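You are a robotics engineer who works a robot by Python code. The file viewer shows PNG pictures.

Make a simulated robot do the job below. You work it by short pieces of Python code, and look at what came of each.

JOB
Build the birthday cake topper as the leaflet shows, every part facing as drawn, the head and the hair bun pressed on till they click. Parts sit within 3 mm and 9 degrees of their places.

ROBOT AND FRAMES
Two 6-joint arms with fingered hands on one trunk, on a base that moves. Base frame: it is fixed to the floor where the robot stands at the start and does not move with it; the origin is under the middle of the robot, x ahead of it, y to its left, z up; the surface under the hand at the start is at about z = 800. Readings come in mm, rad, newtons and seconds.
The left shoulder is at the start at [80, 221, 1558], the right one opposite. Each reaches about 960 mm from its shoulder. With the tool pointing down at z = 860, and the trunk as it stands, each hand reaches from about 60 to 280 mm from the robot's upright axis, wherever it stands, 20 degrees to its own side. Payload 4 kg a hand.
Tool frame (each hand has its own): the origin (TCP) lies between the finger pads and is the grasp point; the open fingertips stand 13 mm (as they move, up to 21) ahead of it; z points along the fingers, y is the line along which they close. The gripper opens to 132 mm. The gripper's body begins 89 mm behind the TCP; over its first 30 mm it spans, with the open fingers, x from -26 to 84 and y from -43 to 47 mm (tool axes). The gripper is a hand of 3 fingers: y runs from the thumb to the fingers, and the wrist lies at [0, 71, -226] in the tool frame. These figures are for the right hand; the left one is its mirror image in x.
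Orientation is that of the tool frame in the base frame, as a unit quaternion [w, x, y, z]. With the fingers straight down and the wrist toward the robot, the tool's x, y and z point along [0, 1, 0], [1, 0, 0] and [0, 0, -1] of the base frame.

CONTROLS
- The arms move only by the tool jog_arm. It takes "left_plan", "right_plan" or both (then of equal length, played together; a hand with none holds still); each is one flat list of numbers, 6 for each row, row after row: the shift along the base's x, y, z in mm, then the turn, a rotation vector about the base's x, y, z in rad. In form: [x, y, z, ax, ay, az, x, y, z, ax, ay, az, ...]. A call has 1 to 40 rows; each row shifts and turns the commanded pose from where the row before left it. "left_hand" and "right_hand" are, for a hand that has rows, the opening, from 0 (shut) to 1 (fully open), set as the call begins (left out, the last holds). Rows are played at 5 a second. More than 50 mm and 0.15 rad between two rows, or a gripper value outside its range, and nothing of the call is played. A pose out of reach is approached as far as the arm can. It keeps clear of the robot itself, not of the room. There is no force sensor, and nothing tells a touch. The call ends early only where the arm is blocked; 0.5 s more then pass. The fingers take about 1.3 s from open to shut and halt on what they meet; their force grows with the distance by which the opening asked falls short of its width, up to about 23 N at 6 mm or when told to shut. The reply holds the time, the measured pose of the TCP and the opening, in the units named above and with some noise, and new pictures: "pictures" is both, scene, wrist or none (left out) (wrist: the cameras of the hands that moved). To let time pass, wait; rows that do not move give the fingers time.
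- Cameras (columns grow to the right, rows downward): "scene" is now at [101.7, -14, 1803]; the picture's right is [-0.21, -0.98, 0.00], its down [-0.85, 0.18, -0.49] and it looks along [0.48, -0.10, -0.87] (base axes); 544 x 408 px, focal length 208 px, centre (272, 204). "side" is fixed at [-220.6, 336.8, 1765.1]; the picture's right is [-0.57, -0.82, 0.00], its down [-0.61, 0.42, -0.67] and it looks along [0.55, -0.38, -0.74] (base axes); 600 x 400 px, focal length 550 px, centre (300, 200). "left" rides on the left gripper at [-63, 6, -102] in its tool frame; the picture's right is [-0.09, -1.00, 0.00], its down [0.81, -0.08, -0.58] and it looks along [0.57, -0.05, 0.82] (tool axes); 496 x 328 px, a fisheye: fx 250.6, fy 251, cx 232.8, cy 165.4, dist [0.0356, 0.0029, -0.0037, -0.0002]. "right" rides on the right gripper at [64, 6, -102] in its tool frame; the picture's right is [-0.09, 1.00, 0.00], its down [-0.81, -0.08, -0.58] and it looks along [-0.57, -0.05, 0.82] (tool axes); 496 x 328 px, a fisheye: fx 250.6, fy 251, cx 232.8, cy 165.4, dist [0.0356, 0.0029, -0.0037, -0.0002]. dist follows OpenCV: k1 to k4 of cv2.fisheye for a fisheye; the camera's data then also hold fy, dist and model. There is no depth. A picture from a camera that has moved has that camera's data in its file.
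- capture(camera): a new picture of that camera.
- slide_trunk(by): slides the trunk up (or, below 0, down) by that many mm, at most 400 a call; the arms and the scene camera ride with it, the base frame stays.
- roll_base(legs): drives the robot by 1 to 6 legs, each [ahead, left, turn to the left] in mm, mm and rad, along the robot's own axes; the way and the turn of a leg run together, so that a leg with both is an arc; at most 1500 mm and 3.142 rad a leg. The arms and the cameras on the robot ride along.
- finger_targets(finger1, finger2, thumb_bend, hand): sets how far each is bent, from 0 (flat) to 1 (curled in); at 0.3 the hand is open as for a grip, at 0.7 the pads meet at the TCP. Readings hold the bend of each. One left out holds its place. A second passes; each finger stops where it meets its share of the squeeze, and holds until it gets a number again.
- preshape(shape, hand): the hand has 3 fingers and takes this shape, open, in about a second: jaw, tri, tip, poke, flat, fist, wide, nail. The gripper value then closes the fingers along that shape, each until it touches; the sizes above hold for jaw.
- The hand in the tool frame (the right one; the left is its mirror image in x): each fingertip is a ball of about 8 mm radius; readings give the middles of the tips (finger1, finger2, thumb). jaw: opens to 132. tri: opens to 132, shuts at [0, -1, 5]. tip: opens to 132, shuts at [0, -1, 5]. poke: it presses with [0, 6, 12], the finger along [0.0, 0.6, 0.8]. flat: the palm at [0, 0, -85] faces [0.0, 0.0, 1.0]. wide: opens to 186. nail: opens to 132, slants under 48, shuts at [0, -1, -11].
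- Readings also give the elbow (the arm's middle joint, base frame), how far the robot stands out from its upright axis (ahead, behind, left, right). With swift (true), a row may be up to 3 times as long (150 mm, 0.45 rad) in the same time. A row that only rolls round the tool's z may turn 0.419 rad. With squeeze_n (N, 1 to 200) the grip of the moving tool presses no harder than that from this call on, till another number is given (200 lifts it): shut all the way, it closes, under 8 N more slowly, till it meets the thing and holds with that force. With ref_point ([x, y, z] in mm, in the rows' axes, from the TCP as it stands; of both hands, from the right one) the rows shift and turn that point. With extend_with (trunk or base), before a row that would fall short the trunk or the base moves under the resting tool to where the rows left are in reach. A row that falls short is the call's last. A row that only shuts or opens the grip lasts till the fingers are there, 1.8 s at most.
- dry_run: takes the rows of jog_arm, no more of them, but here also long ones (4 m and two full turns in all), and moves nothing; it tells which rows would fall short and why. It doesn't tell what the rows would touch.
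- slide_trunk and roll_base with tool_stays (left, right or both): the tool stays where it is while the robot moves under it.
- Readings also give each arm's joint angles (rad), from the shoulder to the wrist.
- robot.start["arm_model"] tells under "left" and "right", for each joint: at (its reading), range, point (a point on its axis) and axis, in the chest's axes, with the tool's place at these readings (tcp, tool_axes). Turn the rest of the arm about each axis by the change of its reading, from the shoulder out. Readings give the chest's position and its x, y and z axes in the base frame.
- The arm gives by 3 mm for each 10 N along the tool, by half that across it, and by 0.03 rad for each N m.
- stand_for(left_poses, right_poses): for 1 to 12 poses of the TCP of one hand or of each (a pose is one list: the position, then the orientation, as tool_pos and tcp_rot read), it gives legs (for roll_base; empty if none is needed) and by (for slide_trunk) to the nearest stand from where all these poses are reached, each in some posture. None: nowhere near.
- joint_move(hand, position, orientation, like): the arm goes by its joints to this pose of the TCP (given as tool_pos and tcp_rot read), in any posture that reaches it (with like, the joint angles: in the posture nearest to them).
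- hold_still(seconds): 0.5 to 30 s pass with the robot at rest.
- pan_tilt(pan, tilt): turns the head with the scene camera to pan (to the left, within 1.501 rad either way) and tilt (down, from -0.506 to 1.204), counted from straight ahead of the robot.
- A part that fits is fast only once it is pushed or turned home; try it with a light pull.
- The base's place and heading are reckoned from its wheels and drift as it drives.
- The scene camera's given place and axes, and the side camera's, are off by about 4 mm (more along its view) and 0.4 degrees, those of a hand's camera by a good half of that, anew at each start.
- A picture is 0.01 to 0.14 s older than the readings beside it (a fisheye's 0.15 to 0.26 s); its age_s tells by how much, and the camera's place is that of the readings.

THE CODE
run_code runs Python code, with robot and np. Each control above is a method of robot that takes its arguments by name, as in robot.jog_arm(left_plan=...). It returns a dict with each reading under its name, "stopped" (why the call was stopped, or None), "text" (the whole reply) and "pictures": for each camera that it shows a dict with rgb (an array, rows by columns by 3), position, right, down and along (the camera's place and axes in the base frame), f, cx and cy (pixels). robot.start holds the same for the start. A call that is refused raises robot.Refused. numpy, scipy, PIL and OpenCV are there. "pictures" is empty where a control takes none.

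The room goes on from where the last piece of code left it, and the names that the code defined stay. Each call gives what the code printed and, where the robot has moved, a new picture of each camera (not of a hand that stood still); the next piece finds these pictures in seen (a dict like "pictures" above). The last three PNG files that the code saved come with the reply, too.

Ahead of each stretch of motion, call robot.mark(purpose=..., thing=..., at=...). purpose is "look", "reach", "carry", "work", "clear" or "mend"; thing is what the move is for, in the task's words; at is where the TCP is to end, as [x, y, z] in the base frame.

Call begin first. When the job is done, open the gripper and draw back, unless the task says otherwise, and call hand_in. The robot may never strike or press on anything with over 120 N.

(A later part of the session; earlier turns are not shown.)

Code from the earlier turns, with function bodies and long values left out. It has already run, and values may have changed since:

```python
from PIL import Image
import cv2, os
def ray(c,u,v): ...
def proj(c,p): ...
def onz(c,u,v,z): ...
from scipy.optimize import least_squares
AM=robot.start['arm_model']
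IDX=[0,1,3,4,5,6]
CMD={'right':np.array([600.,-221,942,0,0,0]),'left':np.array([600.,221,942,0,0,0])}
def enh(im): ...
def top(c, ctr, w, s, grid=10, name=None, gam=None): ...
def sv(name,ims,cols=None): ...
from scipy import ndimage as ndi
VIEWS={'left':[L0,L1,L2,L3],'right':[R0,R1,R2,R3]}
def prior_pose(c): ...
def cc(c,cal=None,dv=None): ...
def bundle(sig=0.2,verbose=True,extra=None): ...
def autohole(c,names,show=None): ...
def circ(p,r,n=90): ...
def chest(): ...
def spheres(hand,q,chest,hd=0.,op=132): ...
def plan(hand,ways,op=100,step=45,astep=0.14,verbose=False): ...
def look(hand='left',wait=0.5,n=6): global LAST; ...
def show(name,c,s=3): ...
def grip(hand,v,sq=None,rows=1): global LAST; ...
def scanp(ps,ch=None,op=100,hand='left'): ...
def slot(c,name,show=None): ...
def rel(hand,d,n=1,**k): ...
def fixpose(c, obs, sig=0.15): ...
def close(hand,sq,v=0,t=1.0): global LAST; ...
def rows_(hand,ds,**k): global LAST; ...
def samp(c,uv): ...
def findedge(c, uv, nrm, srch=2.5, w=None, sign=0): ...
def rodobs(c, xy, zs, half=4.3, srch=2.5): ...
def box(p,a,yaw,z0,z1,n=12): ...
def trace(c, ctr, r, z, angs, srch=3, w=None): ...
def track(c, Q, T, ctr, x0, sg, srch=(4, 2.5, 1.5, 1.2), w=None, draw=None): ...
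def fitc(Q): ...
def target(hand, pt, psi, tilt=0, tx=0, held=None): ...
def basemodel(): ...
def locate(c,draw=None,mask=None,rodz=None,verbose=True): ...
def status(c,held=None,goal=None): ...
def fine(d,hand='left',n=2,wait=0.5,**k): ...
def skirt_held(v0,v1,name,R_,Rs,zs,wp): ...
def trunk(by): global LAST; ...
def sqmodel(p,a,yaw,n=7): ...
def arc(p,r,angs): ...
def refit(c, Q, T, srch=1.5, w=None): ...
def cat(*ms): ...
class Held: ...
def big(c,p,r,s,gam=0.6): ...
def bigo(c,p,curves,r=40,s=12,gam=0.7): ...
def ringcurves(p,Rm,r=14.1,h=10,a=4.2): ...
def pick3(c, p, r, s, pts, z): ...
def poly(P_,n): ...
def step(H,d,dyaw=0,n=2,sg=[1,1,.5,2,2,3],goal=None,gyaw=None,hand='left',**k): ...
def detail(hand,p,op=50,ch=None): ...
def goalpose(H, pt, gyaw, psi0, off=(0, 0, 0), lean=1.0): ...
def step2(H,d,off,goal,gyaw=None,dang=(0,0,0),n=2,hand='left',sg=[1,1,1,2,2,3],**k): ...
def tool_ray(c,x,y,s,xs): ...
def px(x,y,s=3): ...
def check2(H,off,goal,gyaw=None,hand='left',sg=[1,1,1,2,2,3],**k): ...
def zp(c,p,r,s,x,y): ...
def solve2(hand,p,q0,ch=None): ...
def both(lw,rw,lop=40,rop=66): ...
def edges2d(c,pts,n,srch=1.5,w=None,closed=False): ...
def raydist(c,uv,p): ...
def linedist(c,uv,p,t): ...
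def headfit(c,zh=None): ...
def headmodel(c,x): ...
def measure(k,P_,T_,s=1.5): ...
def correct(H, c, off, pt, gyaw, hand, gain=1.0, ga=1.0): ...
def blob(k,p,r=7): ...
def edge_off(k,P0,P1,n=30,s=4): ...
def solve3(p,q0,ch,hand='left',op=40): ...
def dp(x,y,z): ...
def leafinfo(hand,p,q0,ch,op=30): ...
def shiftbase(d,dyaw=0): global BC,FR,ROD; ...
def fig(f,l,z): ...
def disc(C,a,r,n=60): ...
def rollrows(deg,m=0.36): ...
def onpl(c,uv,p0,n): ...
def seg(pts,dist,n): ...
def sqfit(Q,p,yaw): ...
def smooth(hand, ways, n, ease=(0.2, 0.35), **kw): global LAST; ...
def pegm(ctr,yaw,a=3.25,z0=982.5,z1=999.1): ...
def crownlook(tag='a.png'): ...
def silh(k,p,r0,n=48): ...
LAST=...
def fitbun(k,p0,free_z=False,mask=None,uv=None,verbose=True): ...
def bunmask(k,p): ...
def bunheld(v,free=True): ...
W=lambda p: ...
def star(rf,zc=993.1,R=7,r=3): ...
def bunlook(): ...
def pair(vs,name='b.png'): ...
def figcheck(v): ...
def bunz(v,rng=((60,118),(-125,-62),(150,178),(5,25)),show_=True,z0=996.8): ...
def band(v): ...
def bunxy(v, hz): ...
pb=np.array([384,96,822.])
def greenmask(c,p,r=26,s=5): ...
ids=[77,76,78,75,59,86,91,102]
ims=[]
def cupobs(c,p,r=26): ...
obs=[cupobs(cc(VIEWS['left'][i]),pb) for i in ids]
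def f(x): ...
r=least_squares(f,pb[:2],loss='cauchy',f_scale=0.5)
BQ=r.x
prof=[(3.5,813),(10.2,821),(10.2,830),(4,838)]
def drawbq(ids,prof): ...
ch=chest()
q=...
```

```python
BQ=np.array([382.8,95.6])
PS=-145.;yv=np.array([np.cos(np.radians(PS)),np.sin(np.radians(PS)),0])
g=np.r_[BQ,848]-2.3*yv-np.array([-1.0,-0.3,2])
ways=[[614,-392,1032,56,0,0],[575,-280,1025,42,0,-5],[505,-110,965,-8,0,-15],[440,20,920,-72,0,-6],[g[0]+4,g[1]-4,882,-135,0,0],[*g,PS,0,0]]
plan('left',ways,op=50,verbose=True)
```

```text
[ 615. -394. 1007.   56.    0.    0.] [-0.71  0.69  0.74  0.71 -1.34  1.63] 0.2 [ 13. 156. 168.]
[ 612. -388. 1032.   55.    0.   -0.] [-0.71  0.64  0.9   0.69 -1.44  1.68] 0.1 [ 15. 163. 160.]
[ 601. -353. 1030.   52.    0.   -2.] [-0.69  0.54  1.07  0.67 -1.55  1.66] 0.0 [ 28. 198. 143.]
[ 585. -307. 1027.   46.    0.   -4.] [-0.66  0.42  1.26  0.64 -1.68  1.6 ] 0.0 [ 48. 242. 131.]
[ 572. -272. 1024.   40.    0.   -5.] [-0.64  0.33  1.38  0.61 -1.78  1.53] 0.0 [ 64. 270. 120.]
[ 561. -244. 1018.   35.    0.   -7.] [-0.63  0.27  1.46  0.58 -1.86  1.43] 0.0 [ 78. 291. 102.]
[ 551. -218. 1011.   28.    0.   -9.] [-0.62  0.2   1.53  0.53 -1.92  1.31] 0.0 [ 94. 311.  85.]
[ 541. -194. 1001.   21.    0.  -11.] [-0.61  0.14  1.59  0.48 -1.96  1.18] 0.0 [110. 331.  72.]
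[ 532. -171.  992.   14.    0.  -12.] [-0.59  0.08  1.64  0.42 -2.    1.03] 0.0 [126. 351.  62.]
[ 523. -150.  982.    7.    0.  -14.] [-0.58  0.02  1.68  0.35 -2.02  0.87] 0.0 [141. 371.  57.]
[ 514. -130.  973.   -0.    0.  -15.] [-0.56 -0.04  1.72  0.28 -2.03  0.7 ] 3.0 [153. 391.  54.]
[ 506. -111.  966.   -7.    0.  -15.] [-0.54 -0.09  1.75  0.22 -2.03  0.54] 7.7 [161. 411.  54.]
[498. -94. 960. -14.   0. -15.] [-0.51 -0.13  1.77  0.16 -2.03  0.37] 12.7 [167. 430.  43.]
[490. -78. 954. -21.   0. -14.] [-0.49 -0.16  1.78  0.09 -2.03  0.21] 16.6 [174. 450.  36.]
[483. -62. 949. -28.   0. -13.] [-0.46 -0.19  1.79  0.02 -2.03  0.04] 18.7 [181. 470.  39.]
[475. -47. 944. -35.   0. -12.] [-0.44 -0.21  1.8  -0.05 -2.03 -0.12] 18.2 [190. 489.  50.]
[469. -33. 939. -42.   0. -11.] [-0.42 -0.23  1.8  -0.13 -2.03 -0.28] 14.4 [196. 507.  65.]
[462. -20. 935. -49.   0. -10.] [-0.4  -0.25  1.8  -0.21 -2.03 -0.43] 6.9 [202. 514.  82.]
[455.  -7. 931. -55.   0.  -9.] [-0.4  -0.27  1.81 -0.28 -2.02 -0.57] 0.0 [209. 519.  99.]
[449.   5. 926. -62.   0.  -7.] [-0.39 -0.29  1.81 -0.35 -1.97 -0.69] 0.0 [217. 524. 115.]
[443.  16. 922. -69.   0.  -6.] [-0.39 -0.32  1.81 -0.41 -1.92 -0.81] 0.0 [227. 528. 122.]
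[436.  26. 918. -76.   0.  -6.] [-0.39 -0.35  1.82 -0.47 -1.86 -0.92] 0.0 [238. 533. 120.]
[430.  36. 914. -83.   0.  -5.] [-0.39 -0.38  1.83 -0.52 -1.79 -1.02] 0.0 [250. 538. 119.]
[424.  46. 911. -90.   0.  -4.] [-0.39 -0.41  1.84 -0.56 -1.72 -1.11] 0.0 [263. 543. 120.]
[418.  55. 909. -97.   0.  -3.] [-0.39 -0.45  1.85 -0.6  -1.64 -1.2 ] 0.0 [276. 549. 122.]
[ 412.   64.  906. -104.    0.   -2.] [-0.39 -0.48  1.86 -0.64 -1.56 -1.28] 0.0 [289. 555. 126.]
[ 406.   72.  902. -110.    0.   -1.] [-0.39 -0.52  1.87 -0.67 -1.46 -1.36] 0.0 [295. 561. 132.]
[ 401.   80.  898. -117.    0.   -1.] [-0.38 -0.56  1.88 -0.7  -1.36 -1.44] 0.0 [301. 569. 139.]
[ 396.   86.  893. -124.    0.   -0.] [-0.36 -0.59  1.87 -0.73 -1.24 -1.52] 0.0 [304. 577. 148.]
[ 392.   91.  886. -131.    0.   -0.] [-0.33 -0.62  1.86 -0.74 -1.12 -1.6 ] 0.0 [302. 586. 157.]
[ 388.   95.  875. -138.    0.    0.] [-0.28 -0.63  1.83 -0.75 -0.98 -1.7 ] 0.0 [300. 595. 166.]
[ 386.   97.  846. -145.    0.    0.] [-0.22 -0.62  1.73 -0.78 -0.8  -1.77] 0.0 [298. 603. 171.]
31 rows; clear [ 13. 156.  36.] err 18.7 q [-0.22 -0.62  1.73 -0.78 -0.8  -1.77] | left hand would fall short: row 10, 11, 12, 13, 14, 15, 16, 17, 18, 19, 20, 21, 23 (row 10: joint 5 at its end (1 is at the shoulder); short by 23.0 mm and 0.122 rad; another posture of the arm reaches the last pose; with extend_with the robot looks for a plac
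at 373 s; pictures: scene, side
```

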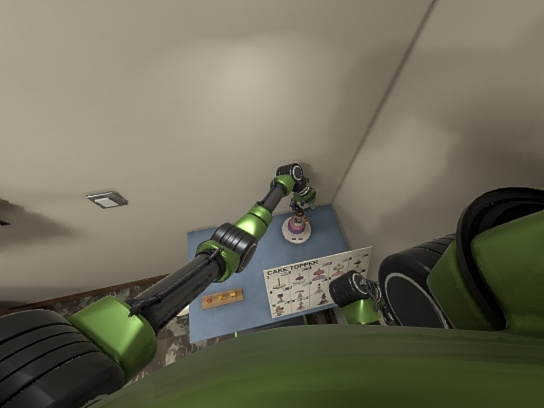

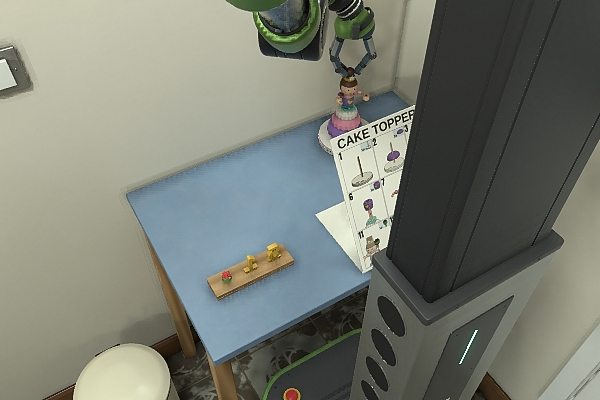

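```python
ways=[[614,-391,1032,56,0,0],[595,-300,1020,46,0,-4],[565,-180,940,12,0,-14],[525,-70,895,-38,0,-17],[455,45,892,-90,0,-6],[g[0]+5,g[1]-2,882,-135,0,0],[*g,PS,0,0]]
plan('left',ways,op=50,verbose=True)
```

```text
[ 615. -394. 1007.   56.    0.    0.] [-0.71  0.69  0.74  0.71 -1.34  1.63] 0.2 [ 13. 156. 168.]
[ 612. -382. 1031.   55.    0.   -0.] [-0.7   0.62  0.92  0.69 -1.45  1.68] 0.1 [ 16. 168. 157.]
[ 602. -335. 1026.   50.    0.   -2.] [-0.67  0.5   1.11  0.66 -1.58  1.64] 0.1 [ 28. 216. 140.]
[ 593. -292. 1018.   45.    0.   -4.] [-0.64  0.41  1.24  0.62 -1.69  1.55] 0.0 [ 41. 255. 132.]
[ 586. -262. 1003.   38.    0.   -7.] [-0.62  0.35  1.3   0.58 -1.76  1.43] 0.0 [ 53. 277. 129.]
[ 580. -235.  983.   31.    0.   -9.] [-0.61  0.29  1.33  0.51 -1.8   1.28] 0.0 [ 67. 296. 122.]
[ 574. -210.  962.   23.    0.  -12.] [-0.6   0.23  1.35  0.44 -1.82  1.12] 0.0 [ 81. 316. 116.]
[ 567. -188.  944.   15.    0.  -14.] [-0.59  0.18  1.38  0.37 -1.84  0.96] 0.0 [ 94. 335. 103.]
[ 561. -167.  934.    7.    0.  -14.] [-0.57  0.13  1.41  0.32 -1.86  0.8 ] 0.0 [104. 355.  94.]
[ 555. -149.  924.   -0.    0.  -15.] [-0.54  0.09  1.43  0.25 -1.88  0.64] 0.0 [113. 375.  88.]
[ 550. -132.  915.   -8.    0.  -16.] [-0.52  0.05  1.45  0.19 -1.88  0.47] 0.0 [120. 395.  87.]
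[ 544. -116.  907.  -16.    0.  -16.] [-0.5   0.01  1.47  0.12 -1.88  0.3 ] 0.0 [126. 415.  89.]
[ 538. -100.  901.  -24.    0.  -17.] [-0.47 -0.03  1.5   0.06 -1.88  0.14] 0.0 [134. 437.  80.]
[531. -85. 897. -31.   0. -17.] [-0.45 -0.06  1.52 -0.01 -1.86 -0.03] 0.0 [143. 459.  76.]
[524. -68. 895. -39.   0. -17.] [-0.42 -0.1   1.55 -0.08 -1.85 -0.2 ] 0.0 [153. 482.  78.]
[516. -51. 894. -46.   0. -16.] [-0.38 -0.13  1.59 -0.15 -1.84 -0.37] 0.0 [165. 505.  87.]
[506. -32. 894. -54.   0. -15.] [-0.35 -0.16  1.61 -0.22 -1.83 -0.54] 0.0 [173. 518. 101.]
[496. -14. 893. -61.   0. -13.] [-0.33 -0.19  1.64 -0.29 -1.81 -0.7 ] 0.0 [181. 529. 118.]
[485.   4. 893. -69.   0. -11.] [-0.31 -0.23  1.66 -0.37 -1.78 -0.84] 0.0 [192. 537. 131.]
[474.  21. 893. -76.   0.  -9.] [-0.31 -0.26  1.69 -0.44 -1.74 -0.97] 0.0 [204. 544. 130.]
[464.  35. 892. -84.   0.  -7.] [-0.3  -0.3   1.71 -0.51 -1.69 -1.09] 0.0 [219. 549. 128.]
[453.  47. 892. -92.   0.  -6.] [-0.3  -0.34  1.74 -0.56 -1.62 -1.19] 0.0 [236. 554. 127.]
[441.  58. 891. -99.   0.  -4.] [-0.31 -0.39  1.77 -0.6  -1.54 -1.29] 0.0 [255. 559. 127.]
[ 428.   69.  890. -107.    0.   -3.] [-0.31 -0.45  1.8  -0.65 -1.45 -1.37] 0.0 [272. 565. 130.]
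[ 416.   79.  889. -114.    0.   -2.] [-0.32 -0.5   1.82 -0.68 -1.35 -1.45] 0.0 [285. 572. 136.]
[ 404.   87.  887. -122.    0.   -1.] [-0.32 -0.56  1.84 -0.72 -1.24 -1.52] 0.0 [298. 579. 146.]
[ 395.   93.  884. -130.    0.   -0.] [-0.31 -0.6   1.85 -0.74 -1.12 -1.6 ] 0.0 [300. 587. 157.]
[ 389.   96.  878. -137.    0.    0.] [-0.27 -0.63  1.84 -0.75 -0.99 -1.7 ] 0.0 [300. 595. 167.]
[ 386.   97.  846. -145.    0.    0.] [-0.22 -0.62  1.73 -0.78 -0.8  -1.77] 0.0 [298. 603. 171.]
28 rows; clear [ 13. 156.  76.] err 0.2 q [-0.22 -0.62  1.73 -0.78 -0.8  -1.77] | every row is in reach
at 373 s; pictures: scene, side
```

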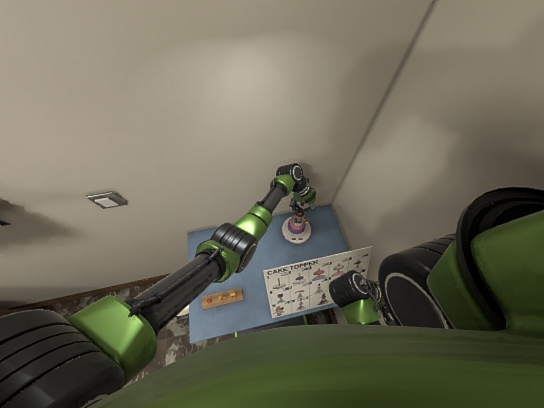

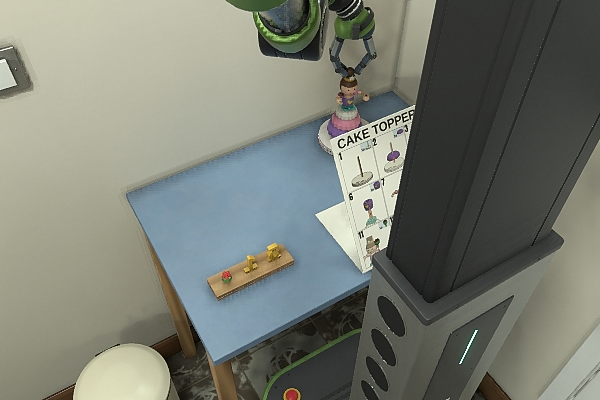

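```python
robot.mark(purpose='clear',thing='hair bun',at=[614,-393,1033])
rows_('left',[(0,0,0),(0,0,1),(0,0,4),(0,0.5,9),(-0.5,1.5,11)],left_hand=0.32,squeeze_n=12)
F28=look('left',0,4)
robot.mark(purpose='reach',thing='bouquet',at=[float(g[0]),float(g[1]),832])
ways=[[604,-335,1031,50,0,-2],[590,-280,1012,42,0,-5.5]]+ways[2:]
smooth('left',ways,36,ease=(0.1,0.22))
G0=look('left',0.6,10);c=cc(G0)
show('b.png',G0,3)
Image.fromarray(bigo(c,np.r_[BQ,826],[(arc(np.r_[BQ,z],rr,np.arange(0,360,10))[0],col) for (rr,z),col in zip([(3.5,814),(10.3,823),(10.3,832)],[(255,255,0),(0,0,255),(255,0,255)])],r=36,s=12)).save('a.png')
```

```text
t 375.6 stop None pos [612.7, -392.1, 1033.4] dpos [-1.9  0.4  1.8] drot [ 0.25  0.04 -0.17] open 42.5 chest [137.2, -128.5, 1584.1] q [-0.72  0.64  0.91  0.69 -1.43  1.71]
look [ 613.08 -392.51 1033.47] d [-1.52 -0.01  1.87] drot [ 0.18  0.05 -0.24] open 42.5 tips [[-12.2, 29.2, 5.1], [12.2, 29.1, 5.1], [0.2, -30.7, 3.8]] chest z 1584.1
max row 36.9 0.115
t 384.0 stop None pos [383.9, 95.7, 848.3] dpos [-1.78 -1.52  2.3 ] drot [-0.05  0.15 -0.28] open 42.5 chest [135.1, -125.9, 1584.9] q [-0.26 -0.63  1.74 -0.78 -0.82 -1.75]
look [384.8   95.78 848.11] d [-0.89 -1.44  2.11] drot [-0.12  0.25 -0.27] open 42.5 tips [[-12.2, 29.2, 5.1], [12.2, 29.1, 5.1], [0.2, -30.7, 3.8]] chest z 1584.9
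at 385 s; pictures: scene, left, side, b.png, a.png
```

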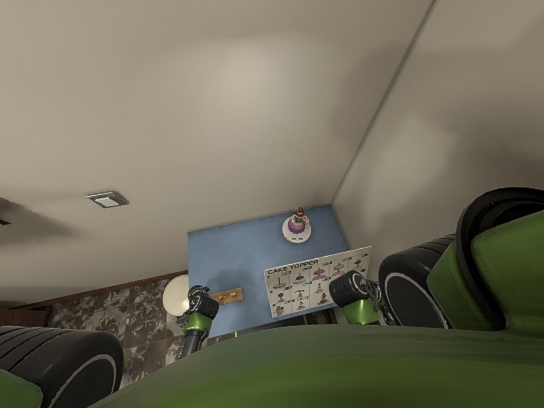

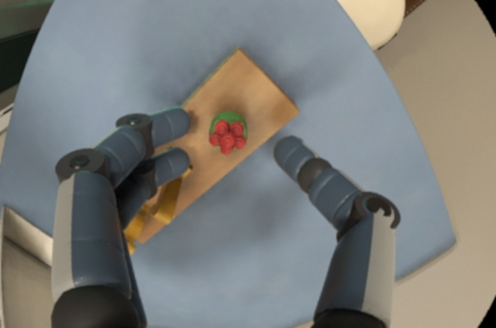

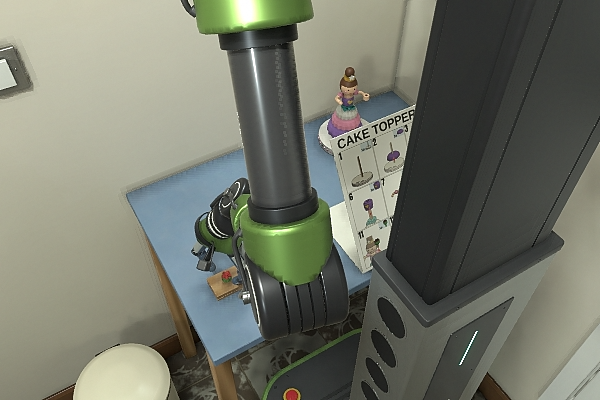

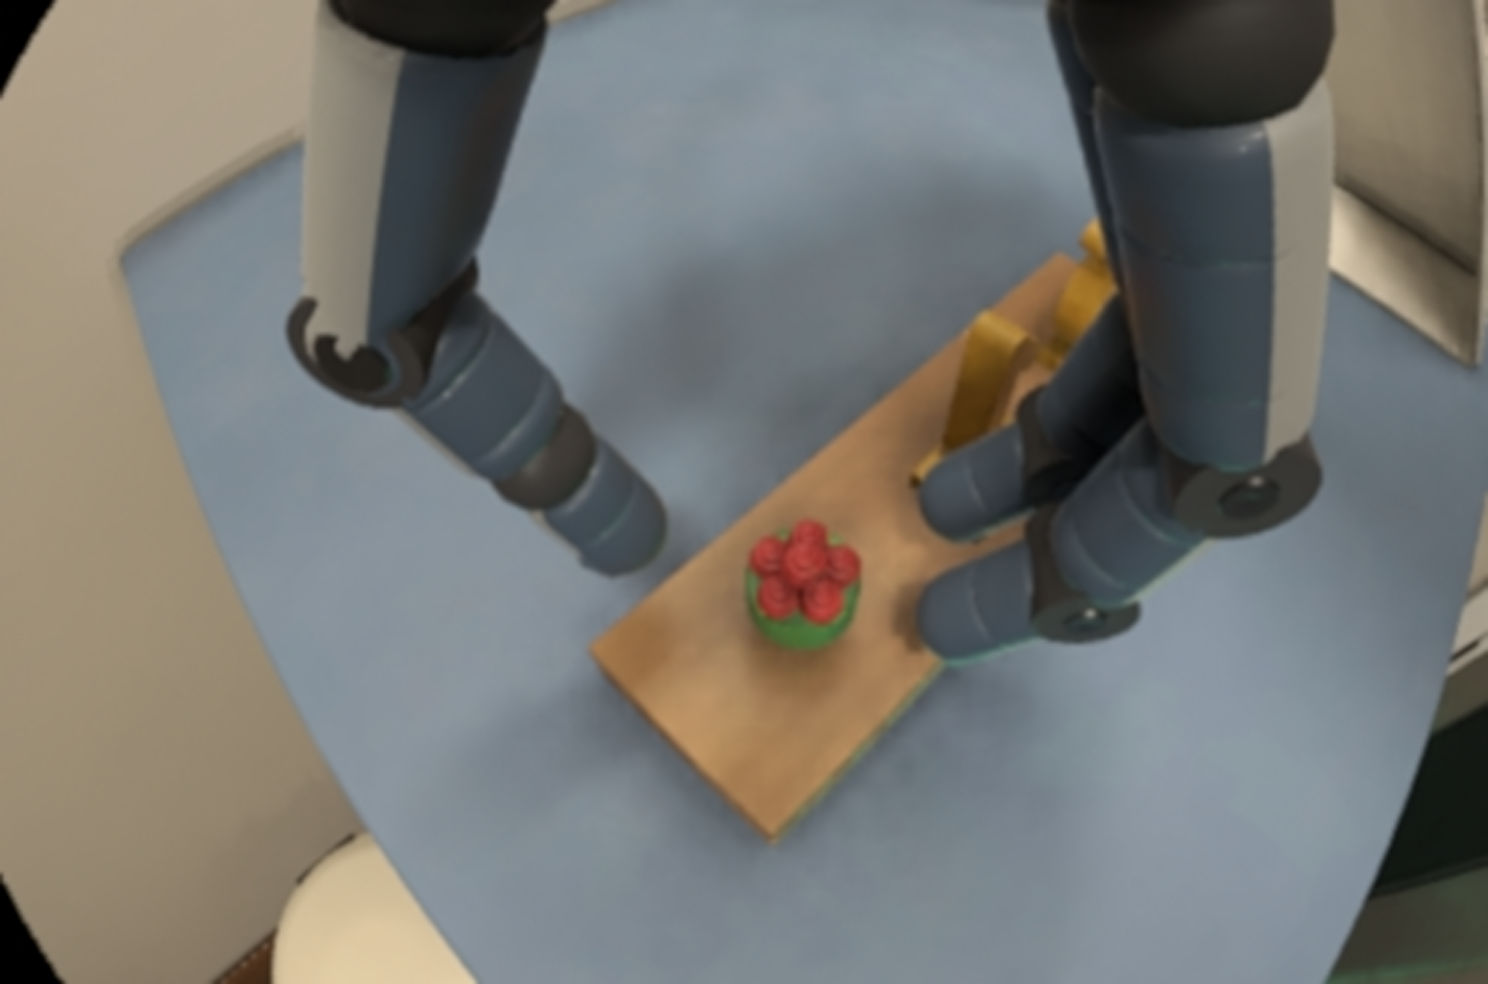

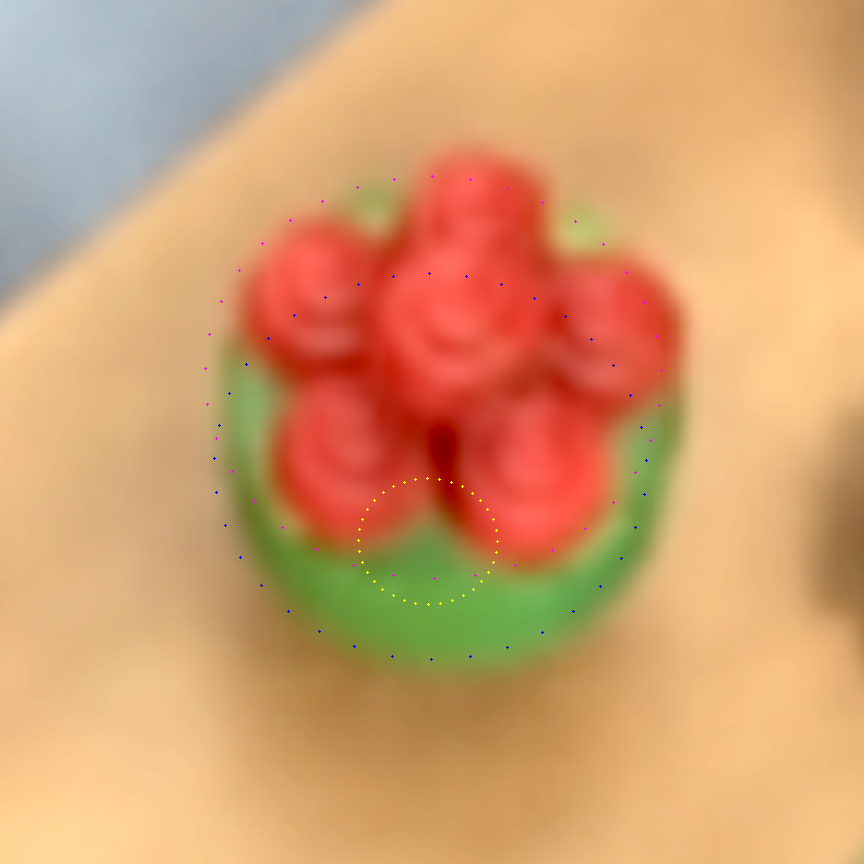

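```python
def cupedge(c,p,r=26):
    uv,gr,red,S=greenmask(c,p,r)
    q=(S[...,1]-np.maximum(S[...,0],S[...,2]))/(S.sum(-1)+20)
    qi=np.percentile(q[q>0.02],60);m=q>(qi-0.07)/2;lab,k=ndi.label(m);m=ndi.binary_fill_holes(lab==np.argmax(np.bincount(lab.ravel())[1:])+1)
    redm=ndi.binary_dilation(((S[...,0]-S[...,1])/(S.sum(-1)+20)>0.17),iterations=12)
    dark=ndi.binary_dilation(S.sum(-1)<0.45*np.median(S.sum(-1)[m]),iterations=5)
    e=m&~ndi.binary_erosion(m)&~redm&~dark&(uv[...,1]<325)&(uv[...,0]<493)&(uv[...,1]>2)&(uv[...,0]>2)
    return uv[e][::6]
vs=[VIEWS['left'][i] for i in (77,78,75,59,86,102)]+[G0]
CE=[(cc(v),cupedge(cc(v),np.r_[BQ,825])) for v in vs];print([len(e) for c,e in CE])
def raysolid(c,uv,xy,zs,rs,sh=np.zeros(3),lean=(0,0)):
    d=np.array([ray(c,*u) for u in uv]);o=c['position']+sh;t=(zs[None,:]-o[2])/d[:,2:3];P=o[:2]+t[...,None]*d[:,None,:2]-xy-np.outer(zs-825,lean)
    h=np.linalg.norm(P,axis=2)-rs;i=h.argmin(1);Pm=P[np.arange(len(i)),i];n=Pm/np.linalg.norm(Pm,axis=1)[:,None];s=(n*d[:,:2]).sum(1)/d[:,2]
    return h.min(1)/np.sqrt(1+s*s)
def prof_(x):
    t=np.linspace(0,1,25);return np.r_[x[3]-x[4]*(1-t),x[3]+12*t],np.r_[3+(x[2]-3)*t,x[2]+0*t]
def f(x):
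    zs,rs=prof_(x);return np.r_[np.concatenate([raysolid(c,e,x[:2],zs,rs,x[5+3*i:8+3*i])/0.3 for i,(c,e) in enumerate(CE)]),x[5:]/0.7*3]
r=least_squares(f,np.r_[BQ,10.3,823,8,np.zeros(3*len(CE))],loss='cauchy');print(r.x[:5],r.x[5:].reshape(-1,3).round(1),np.median(np.abs(r.fun))*.3);XB=r.x.copy()
ims=[]
for i,(c,e) in enumerate(CE):
    sh=XB[5+3*i:8+3*i];a=np.linalg.norm(pb-c['position']);r_=int(20*250/a)+2
    cur=[(arc(np.r_[XB[:2],z]-sh,rr,np.arange(0,360,10))[0],col) for (rr,z),col in zip([(3,XB[3]-XB[4]),(XB[2],XB[3]),(XB[2],XB[3]+9)],[(255,255,0),(0,0,255),(255,0,255)])]+[(np.array([onz(c,*u,825) for u in e]),(255,255,255))]
    ims.append(cv2.resize(bigo(c,np.r_[BQ,826],cur,r=r_,s=380/(2*r_)),(380,380)))
sv('a.png',ims,4)
```

```text
[35, 32, 32, 32, 29, 24, 46]
[382.06  95.61   9.57 823.03   7.33] [[-0.1 -0.1 -0.3]
 [-0.1 -0.5  0. ]
 [ 0.   0.5  0.6]
 [ 0.   0.2  1.2]
 [ 0.   0.2  0. ]
 [-0.  -1.3 -1.1]
 [ 0.8 -0.1  0. ]] 0.1303894868822556
at 385 s; pictures: a.png
```

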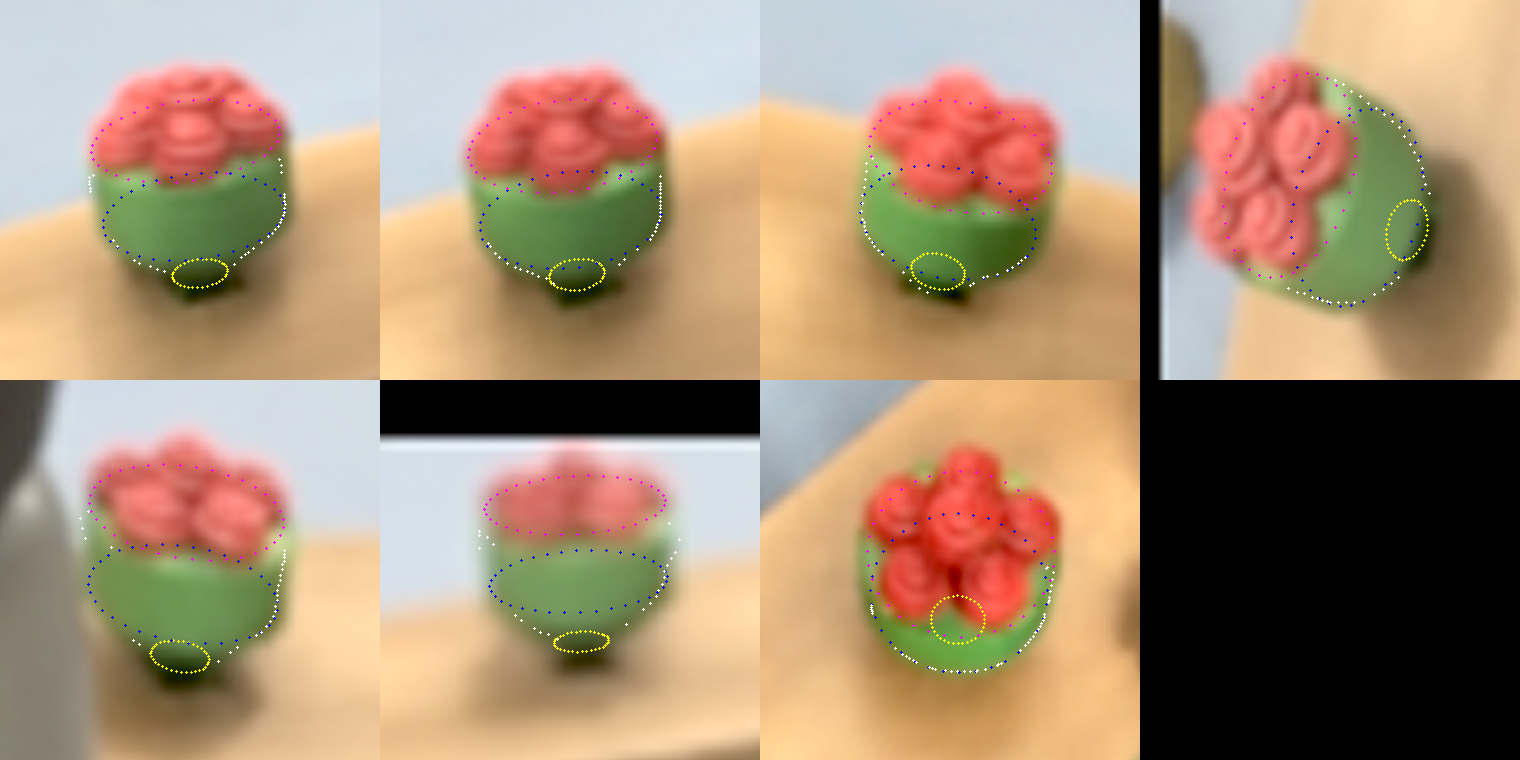

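```python
smooth('left',[CMD['left']+[-1.3,1.0,-17,0,0,0]],5,ease=(0.2,0.5),left_hand=0.23)
G1=look('left',0.6,10);c=cc(G1)
def cupfit(c,p0,mask=None):
    e=cupedge(c,np.r_[p0[:2],p0[2]]);e=e if mask is None else e[mask(e)]
    zs,rs=prof_(XB);zs=zs+p0[2]-825
    r=least_squares(lambda x:np.r_[raysolid(c,e,x[:2],zs,rs+x[2])/0.3,x[2]/0.3],[*p0[:2],0],loss='cauchy');p=np.r_[r.x[:2],p0[2]]
    print('cup',r.x,'in tool',c['Rt'].T@(p-c['tcp']),len(e))
    return p,bigo(c,p,[(arc(p+[0,0,-2],XB[2],np.arange(0,360,10))[0],(0,0,255)),(arc(p+[0,0,5.5],10.3,np.arange(0,360,10))[0],(255,0,255)),(np.array([onz(c,*u,825) for u in e]),(255,255,255))],r=50,s=7.6)
p,im=cupfit(c,np.array([381.3,95.7,825]));p0_,im0=cupfit(cc(G0),np.array([381.3,95.7,825]));sv('a.png',[im0,im])
```

```text
max row 4.4 0.0
t 386.1 stop None pos [383.0, 96.4, 830.6] dpos [-1.38 -1.82  1.6 ] drot [-0.1   0.31 -0.28] open 32.0 chest [135.2, -125.9, 1584.9] q [-0.25 -0.61  1.68 -0.8  -0.78 -1.71]
look [383.44  97.45 831.1 ] d [-0.94 -0.77  2.1 ] drot [-0.12  0.27 -0.24] open 32.0 tips [[-11.8, 23.1, 5.4], [11.9, 22.8, 4.9], [0.7, -23.8, 4.3]] chest z 1584.9
cup [381.36  95.51   0.37] in tool [0.41 2.79 6.12] 50
cup [381.36  95.65   0.1 ] in tool [-1.83  2.79 23.13] 45
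at 387 s; pictures: scene, left, side, a.png
```

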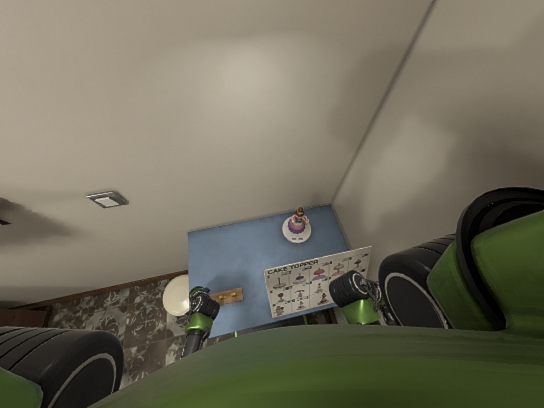

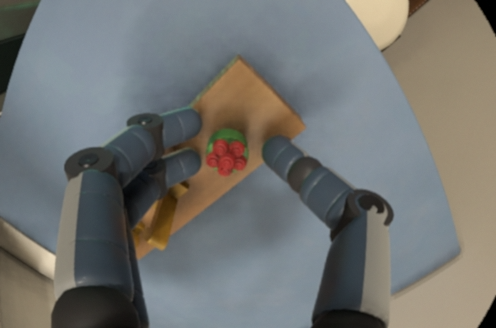

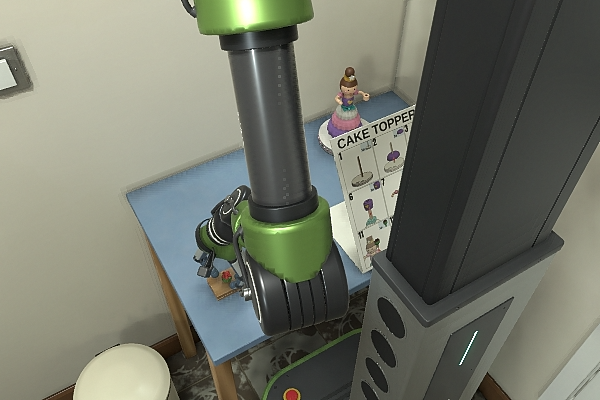

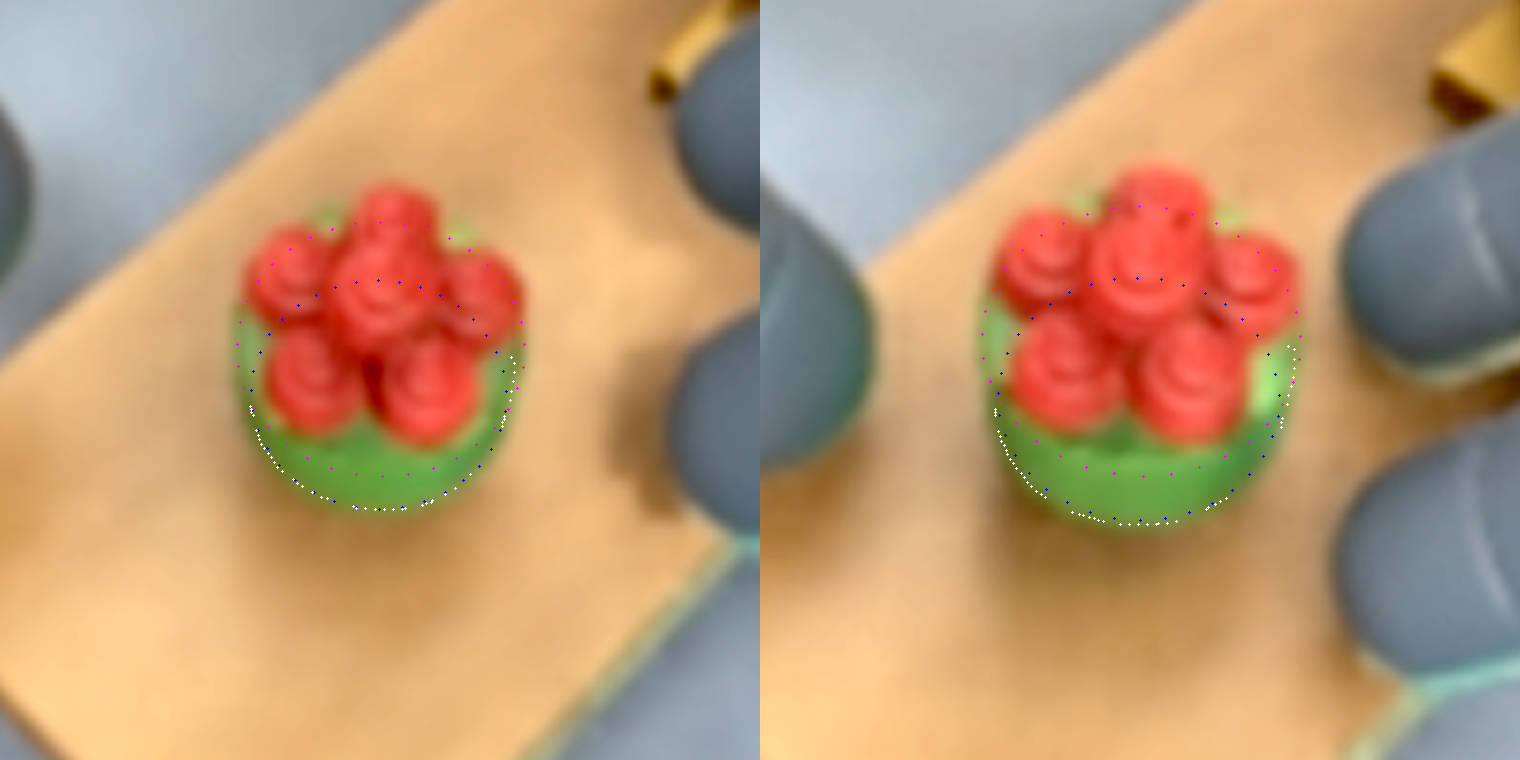

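```python
close('left',9,t=0.8)
G2=look('left',0,10);c=cc(G2)
p2,im2=cupfit(c,np.array([381.3,95.6,825]),mask=lambda e:(e[:,1]<proj(c,p)[1]-8)&(e[:,0]>proj(c,p)[0]-6));sv('a.png',[im,im2])
```

```text
t 388.1 stop None pos [383.0, 96.4, 830.6] dpos [-1.38 -1.82  1.6 ] drot [-0.1   0.31 -0.28] open 14.1 chest [135.2, -125.9, 1584.9] q [-0.25 -0.61  1.68 -0.8  -0.78 -1.72]
[[-12.4, 13.2, 4.6], [12.4, 15.3, 4.9], [0.6, -15.1, 3.1]] [0.67, 0.66, 0.65]
   388.9 15.2 [[-12.4, 13.2, 4.6], [12.4, 15.3, 4.9], [0.6, -15.1, 3.1]] [383.1, 96.3, 830.6]
   389.4 15.2 [[-12.4, 13.2, 4.6], [12.4, 15.3, 4.9], [0.6, -15.1, 3.1]] [383.1, 96.3, 830.6]
look [383.44  97.45 831.  ] d [-0.94 -0.77  2.  ] drot [-0.12  0.27 -0.24] open 15.2 tips [[-12.4, 13.2, 4.6], [12.4, 15.3, 4.9], [0.6, -15.1, 3.1]] chest z 1584.9
cup [381.71  95.32   0.43] in tool [0.76 2.61 6.02] 33
at 389 s; pictures: scene, left, side, a.png
```

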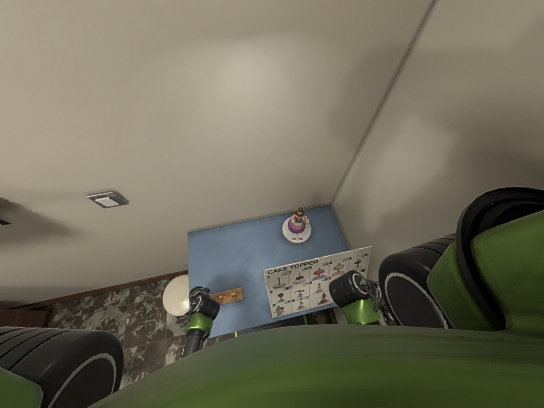

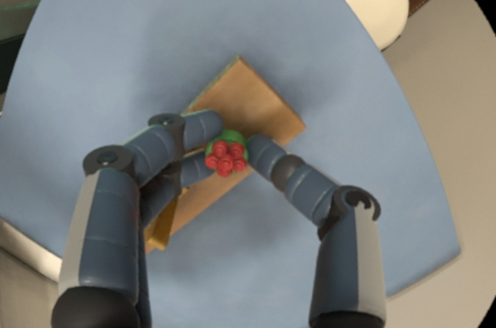

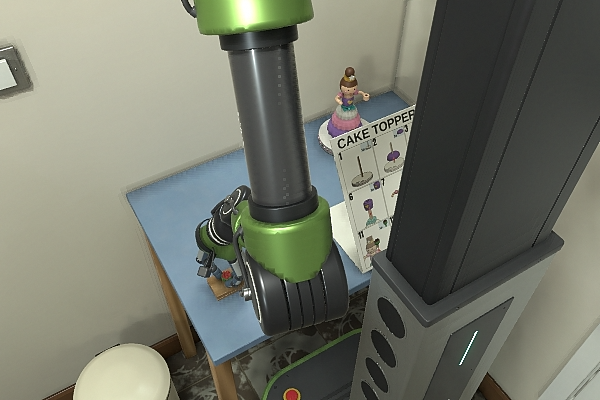

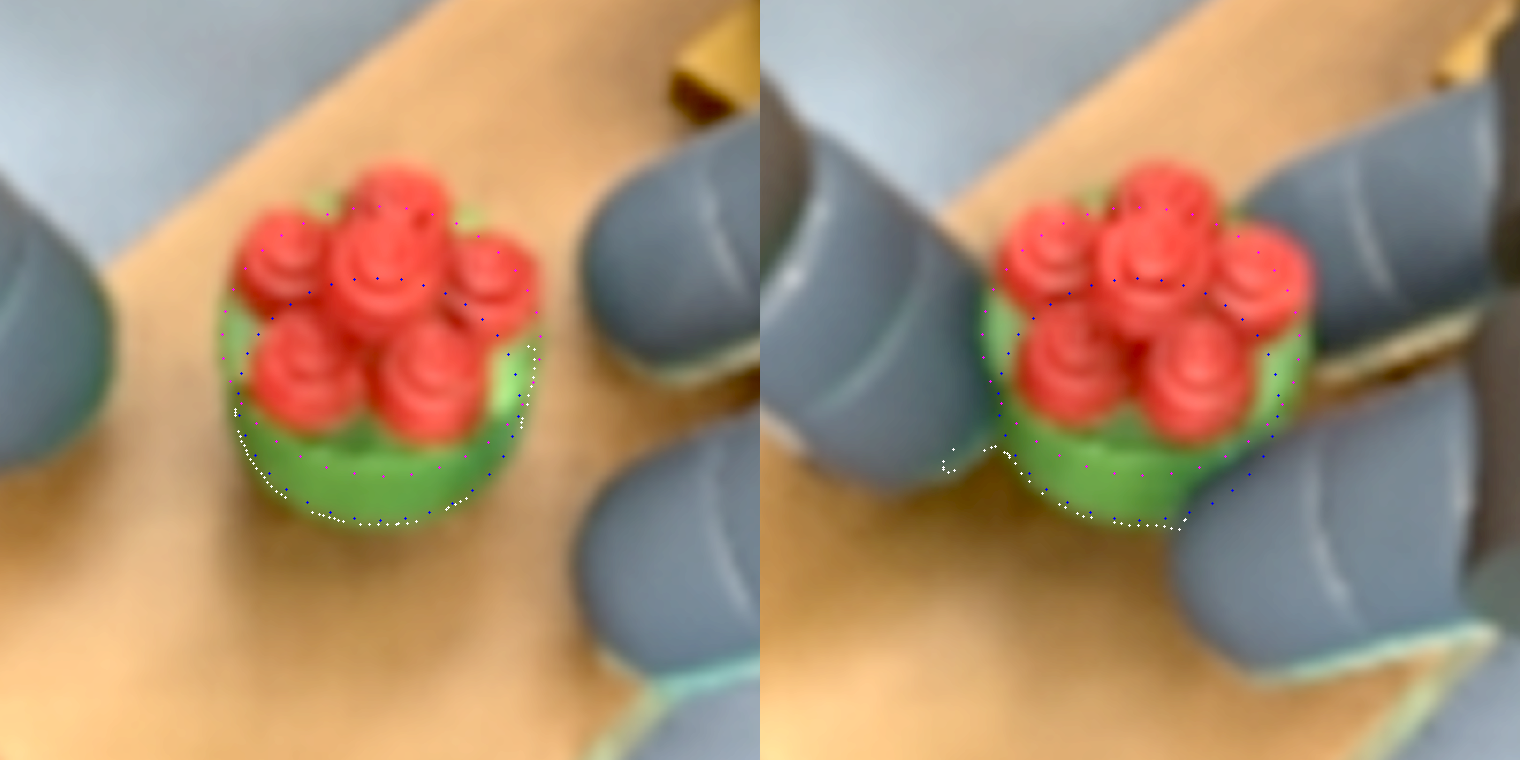

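```python
robot.mark(purpose='carry',thing='bouquet',at=[580,-421,957])
rows_('left',[(0,0,d) for d in (1,1.5,2,3,4,4,5,5,4,2)])
G3=look('left',0.6,10);c=cc(G3);k=cc(G2)
ph=k['Rt'].T@(np.array([381.7,95.4,825])-k['tcp'])
sv('a.png',[big(k,k['tcp']+k['Rt']@(ph+[0,0,8]),50,7.6)[::-1,::-1],big(c,c['tcp']+c['Rt']@(ph+[0,0,8]),50,7.6)[::-1,::-1]])
```

```text
t 391.8 stop None pos [382.5, 99.0, 862.0] dpos [-1.88  0.78  1.5 ] drot [-0.05  0.15 -0.28] open 15.2 chest [135.1, -125.9, 1584.9] q [-0.24 -0.65  1.8  -0.75 -0.83 -1.8 ]
look [383.23  99.26 862.39] d [-1.15  1.04  1.89] drot [-0.09  0.27 -0.26] open 15.2 tips [[-12.4, 13.2, 4.6], [12.4, 15.3, 4.9], [0.6, -15.1, 3.1]] chest z 1584.9
at 392 s; pictures: scene, left, side, a.png
```

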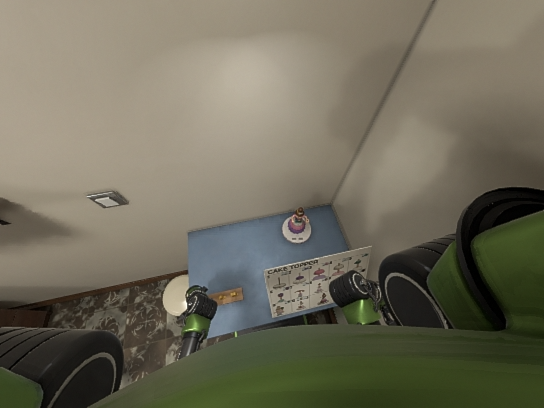

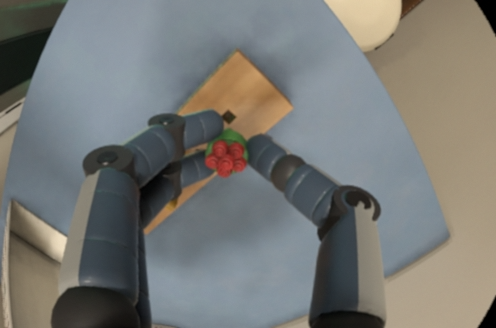

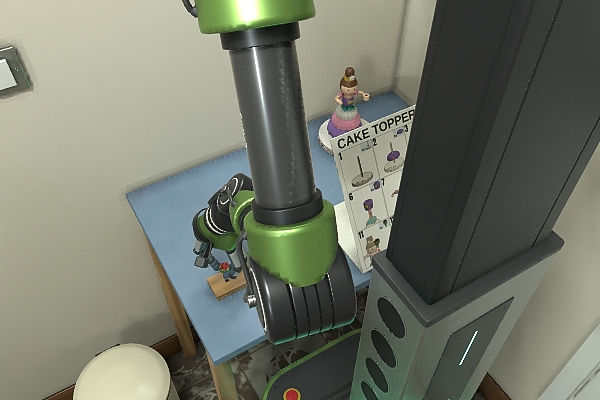

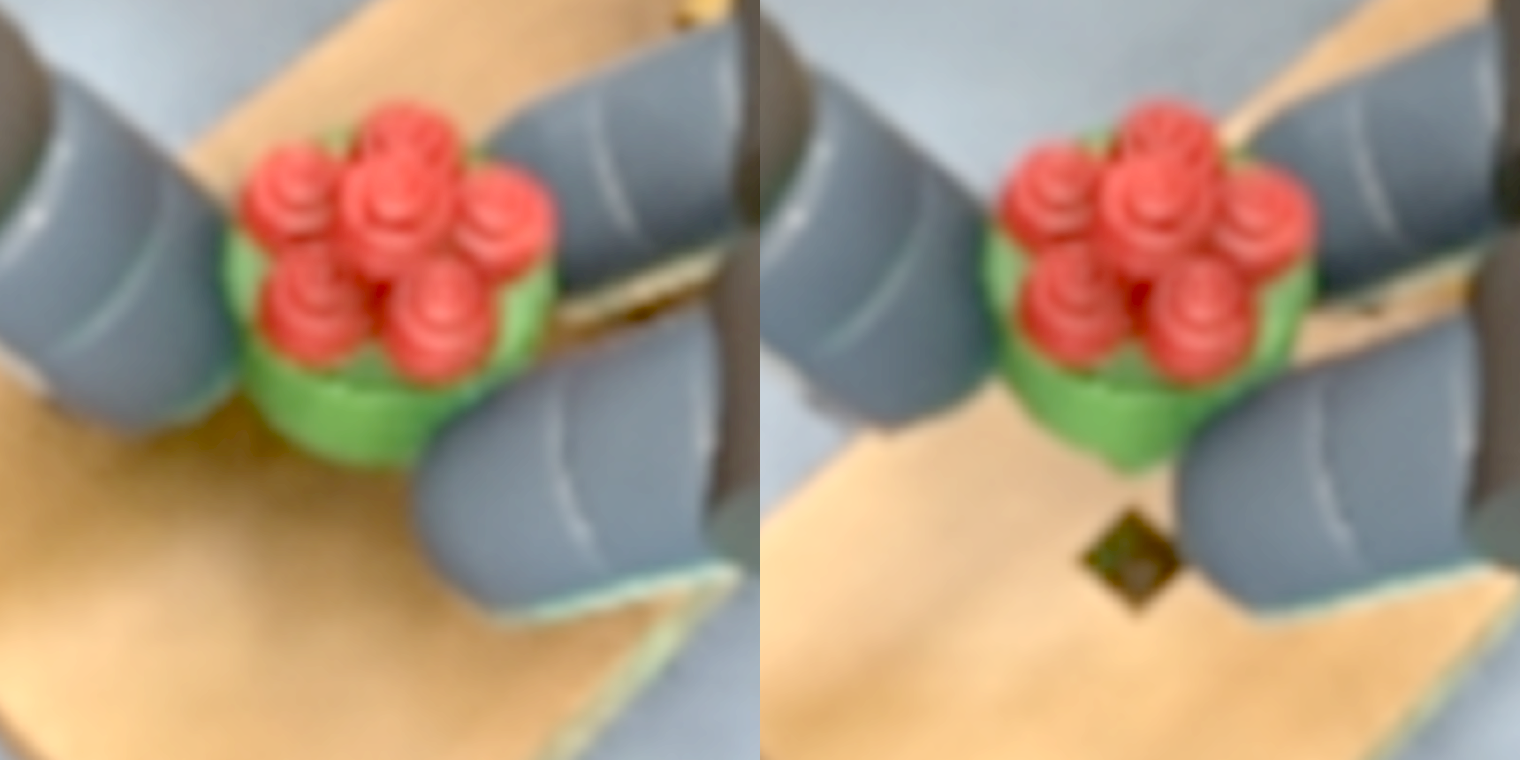

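```python
RING=np.array([579.65,-421.3,939.7])
cand=[]
for h in('left','right'):
  for i,v in enumerate(VIEWS[h]):
    try: c=cc(v)
    except Exception as e: continue
    d=RING-c['position'];u=proj(c,RING)
    if d@c['along']>0 and 12<u[0]<480 and 8<u[1]<320 and np.linalg.norm(d)<230 and ((h=='left' and i>=54) or (h=='right' and i>=8)): cand.append((round(np.linalg.norm(d)),h,i,round(np.degrees(np.arccos(-d[2]/np.linalg.norm(d))))))
cand.sort();print(cand)
ims=[]
for a,h,i,e in cand[:40:3]+[x for x in cand if x[1]=='right'][:2]:
    c=cc(VIEWS[h][i]);im=enh(top(c,RING,24,10,0)).copy();cv2.putText(im,'%s%d'%(h[0],i),(4,14),0,0.5,(255,0,0),1);ims.append(im)
sv('a.png',ims,6)
c=cc(G3);Image.fromarray(big(c,c['tcp']+c['Rt']@(ph+[0,0,30]),20,20,0.8)[::-1,::-1]).save('b.png')
```

```text
[(39, 'left', 83, 55), (40, 'left', 82, 55), (52, 'left', 84, 42), (57, 'left', 81, 35), (121, 'right', 12, 20), (121, 'right', 13, 20), (122, 'right', 11, 20), (123, 'right', 14, 20), (123, 'right', 16, 20), (124, 'right', 15, 20), (125, 'left', 80, 27), (126, 'left', 58, 47), (127, 'left', 57, 46), (132, 'right', 10, 18), (139, 'left', 69, 49), (139, 'right', 9, 17), (140, 'left', 68, 49), (143, 'right', 8, 17), (145, 'left', 56, 40), (154, 'left', 67, 43), (160, 'left', 66, 41), (161, 'left', 55, 35), (162, 'left', 65, 40), (166, 'left', 54, 34), (177, 'left', 97, 33), (177, 'left', 98, 34), (180, 'left', 96, 33), (188, 'left', 95, 31), (190, 'left', 106, 29), (190, 'left', 107, 29), (191, 'left', 94, 31), (192, 'left', 79, 31), (192, 'left', 105, 29), (192, 'left', 111, 29), (193, 'left', 110, 29), (193, 'left', 114, 29), (193, 'left', 121, 29), (193, 'left', 124, 29), (193, 'left', 125, 29), (194, 'left', 108, 29), (194, 'left', 115, 29), (194, 'left', 120, 29), (195, 'left', 93, 30),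 (195, 'left', 126, 29), (196, 'left', 104, 28), (196, 'left', 112, 28), (196, 'left', 113, 28), (196, 'left', 119, 28), (196, 'left', 122, 29), (198, 'left', 116, 28), (199, 'left', 123, 28), (200, 'left', 117, 28), (201, 'left', 109, 28), (207, 'left', 118, 27), (208, 'left', 92, 28), (209, 'left', 103, 27), (217, 'left', 127, 25)]
at 392 s; pictures: a.png, b.png
```

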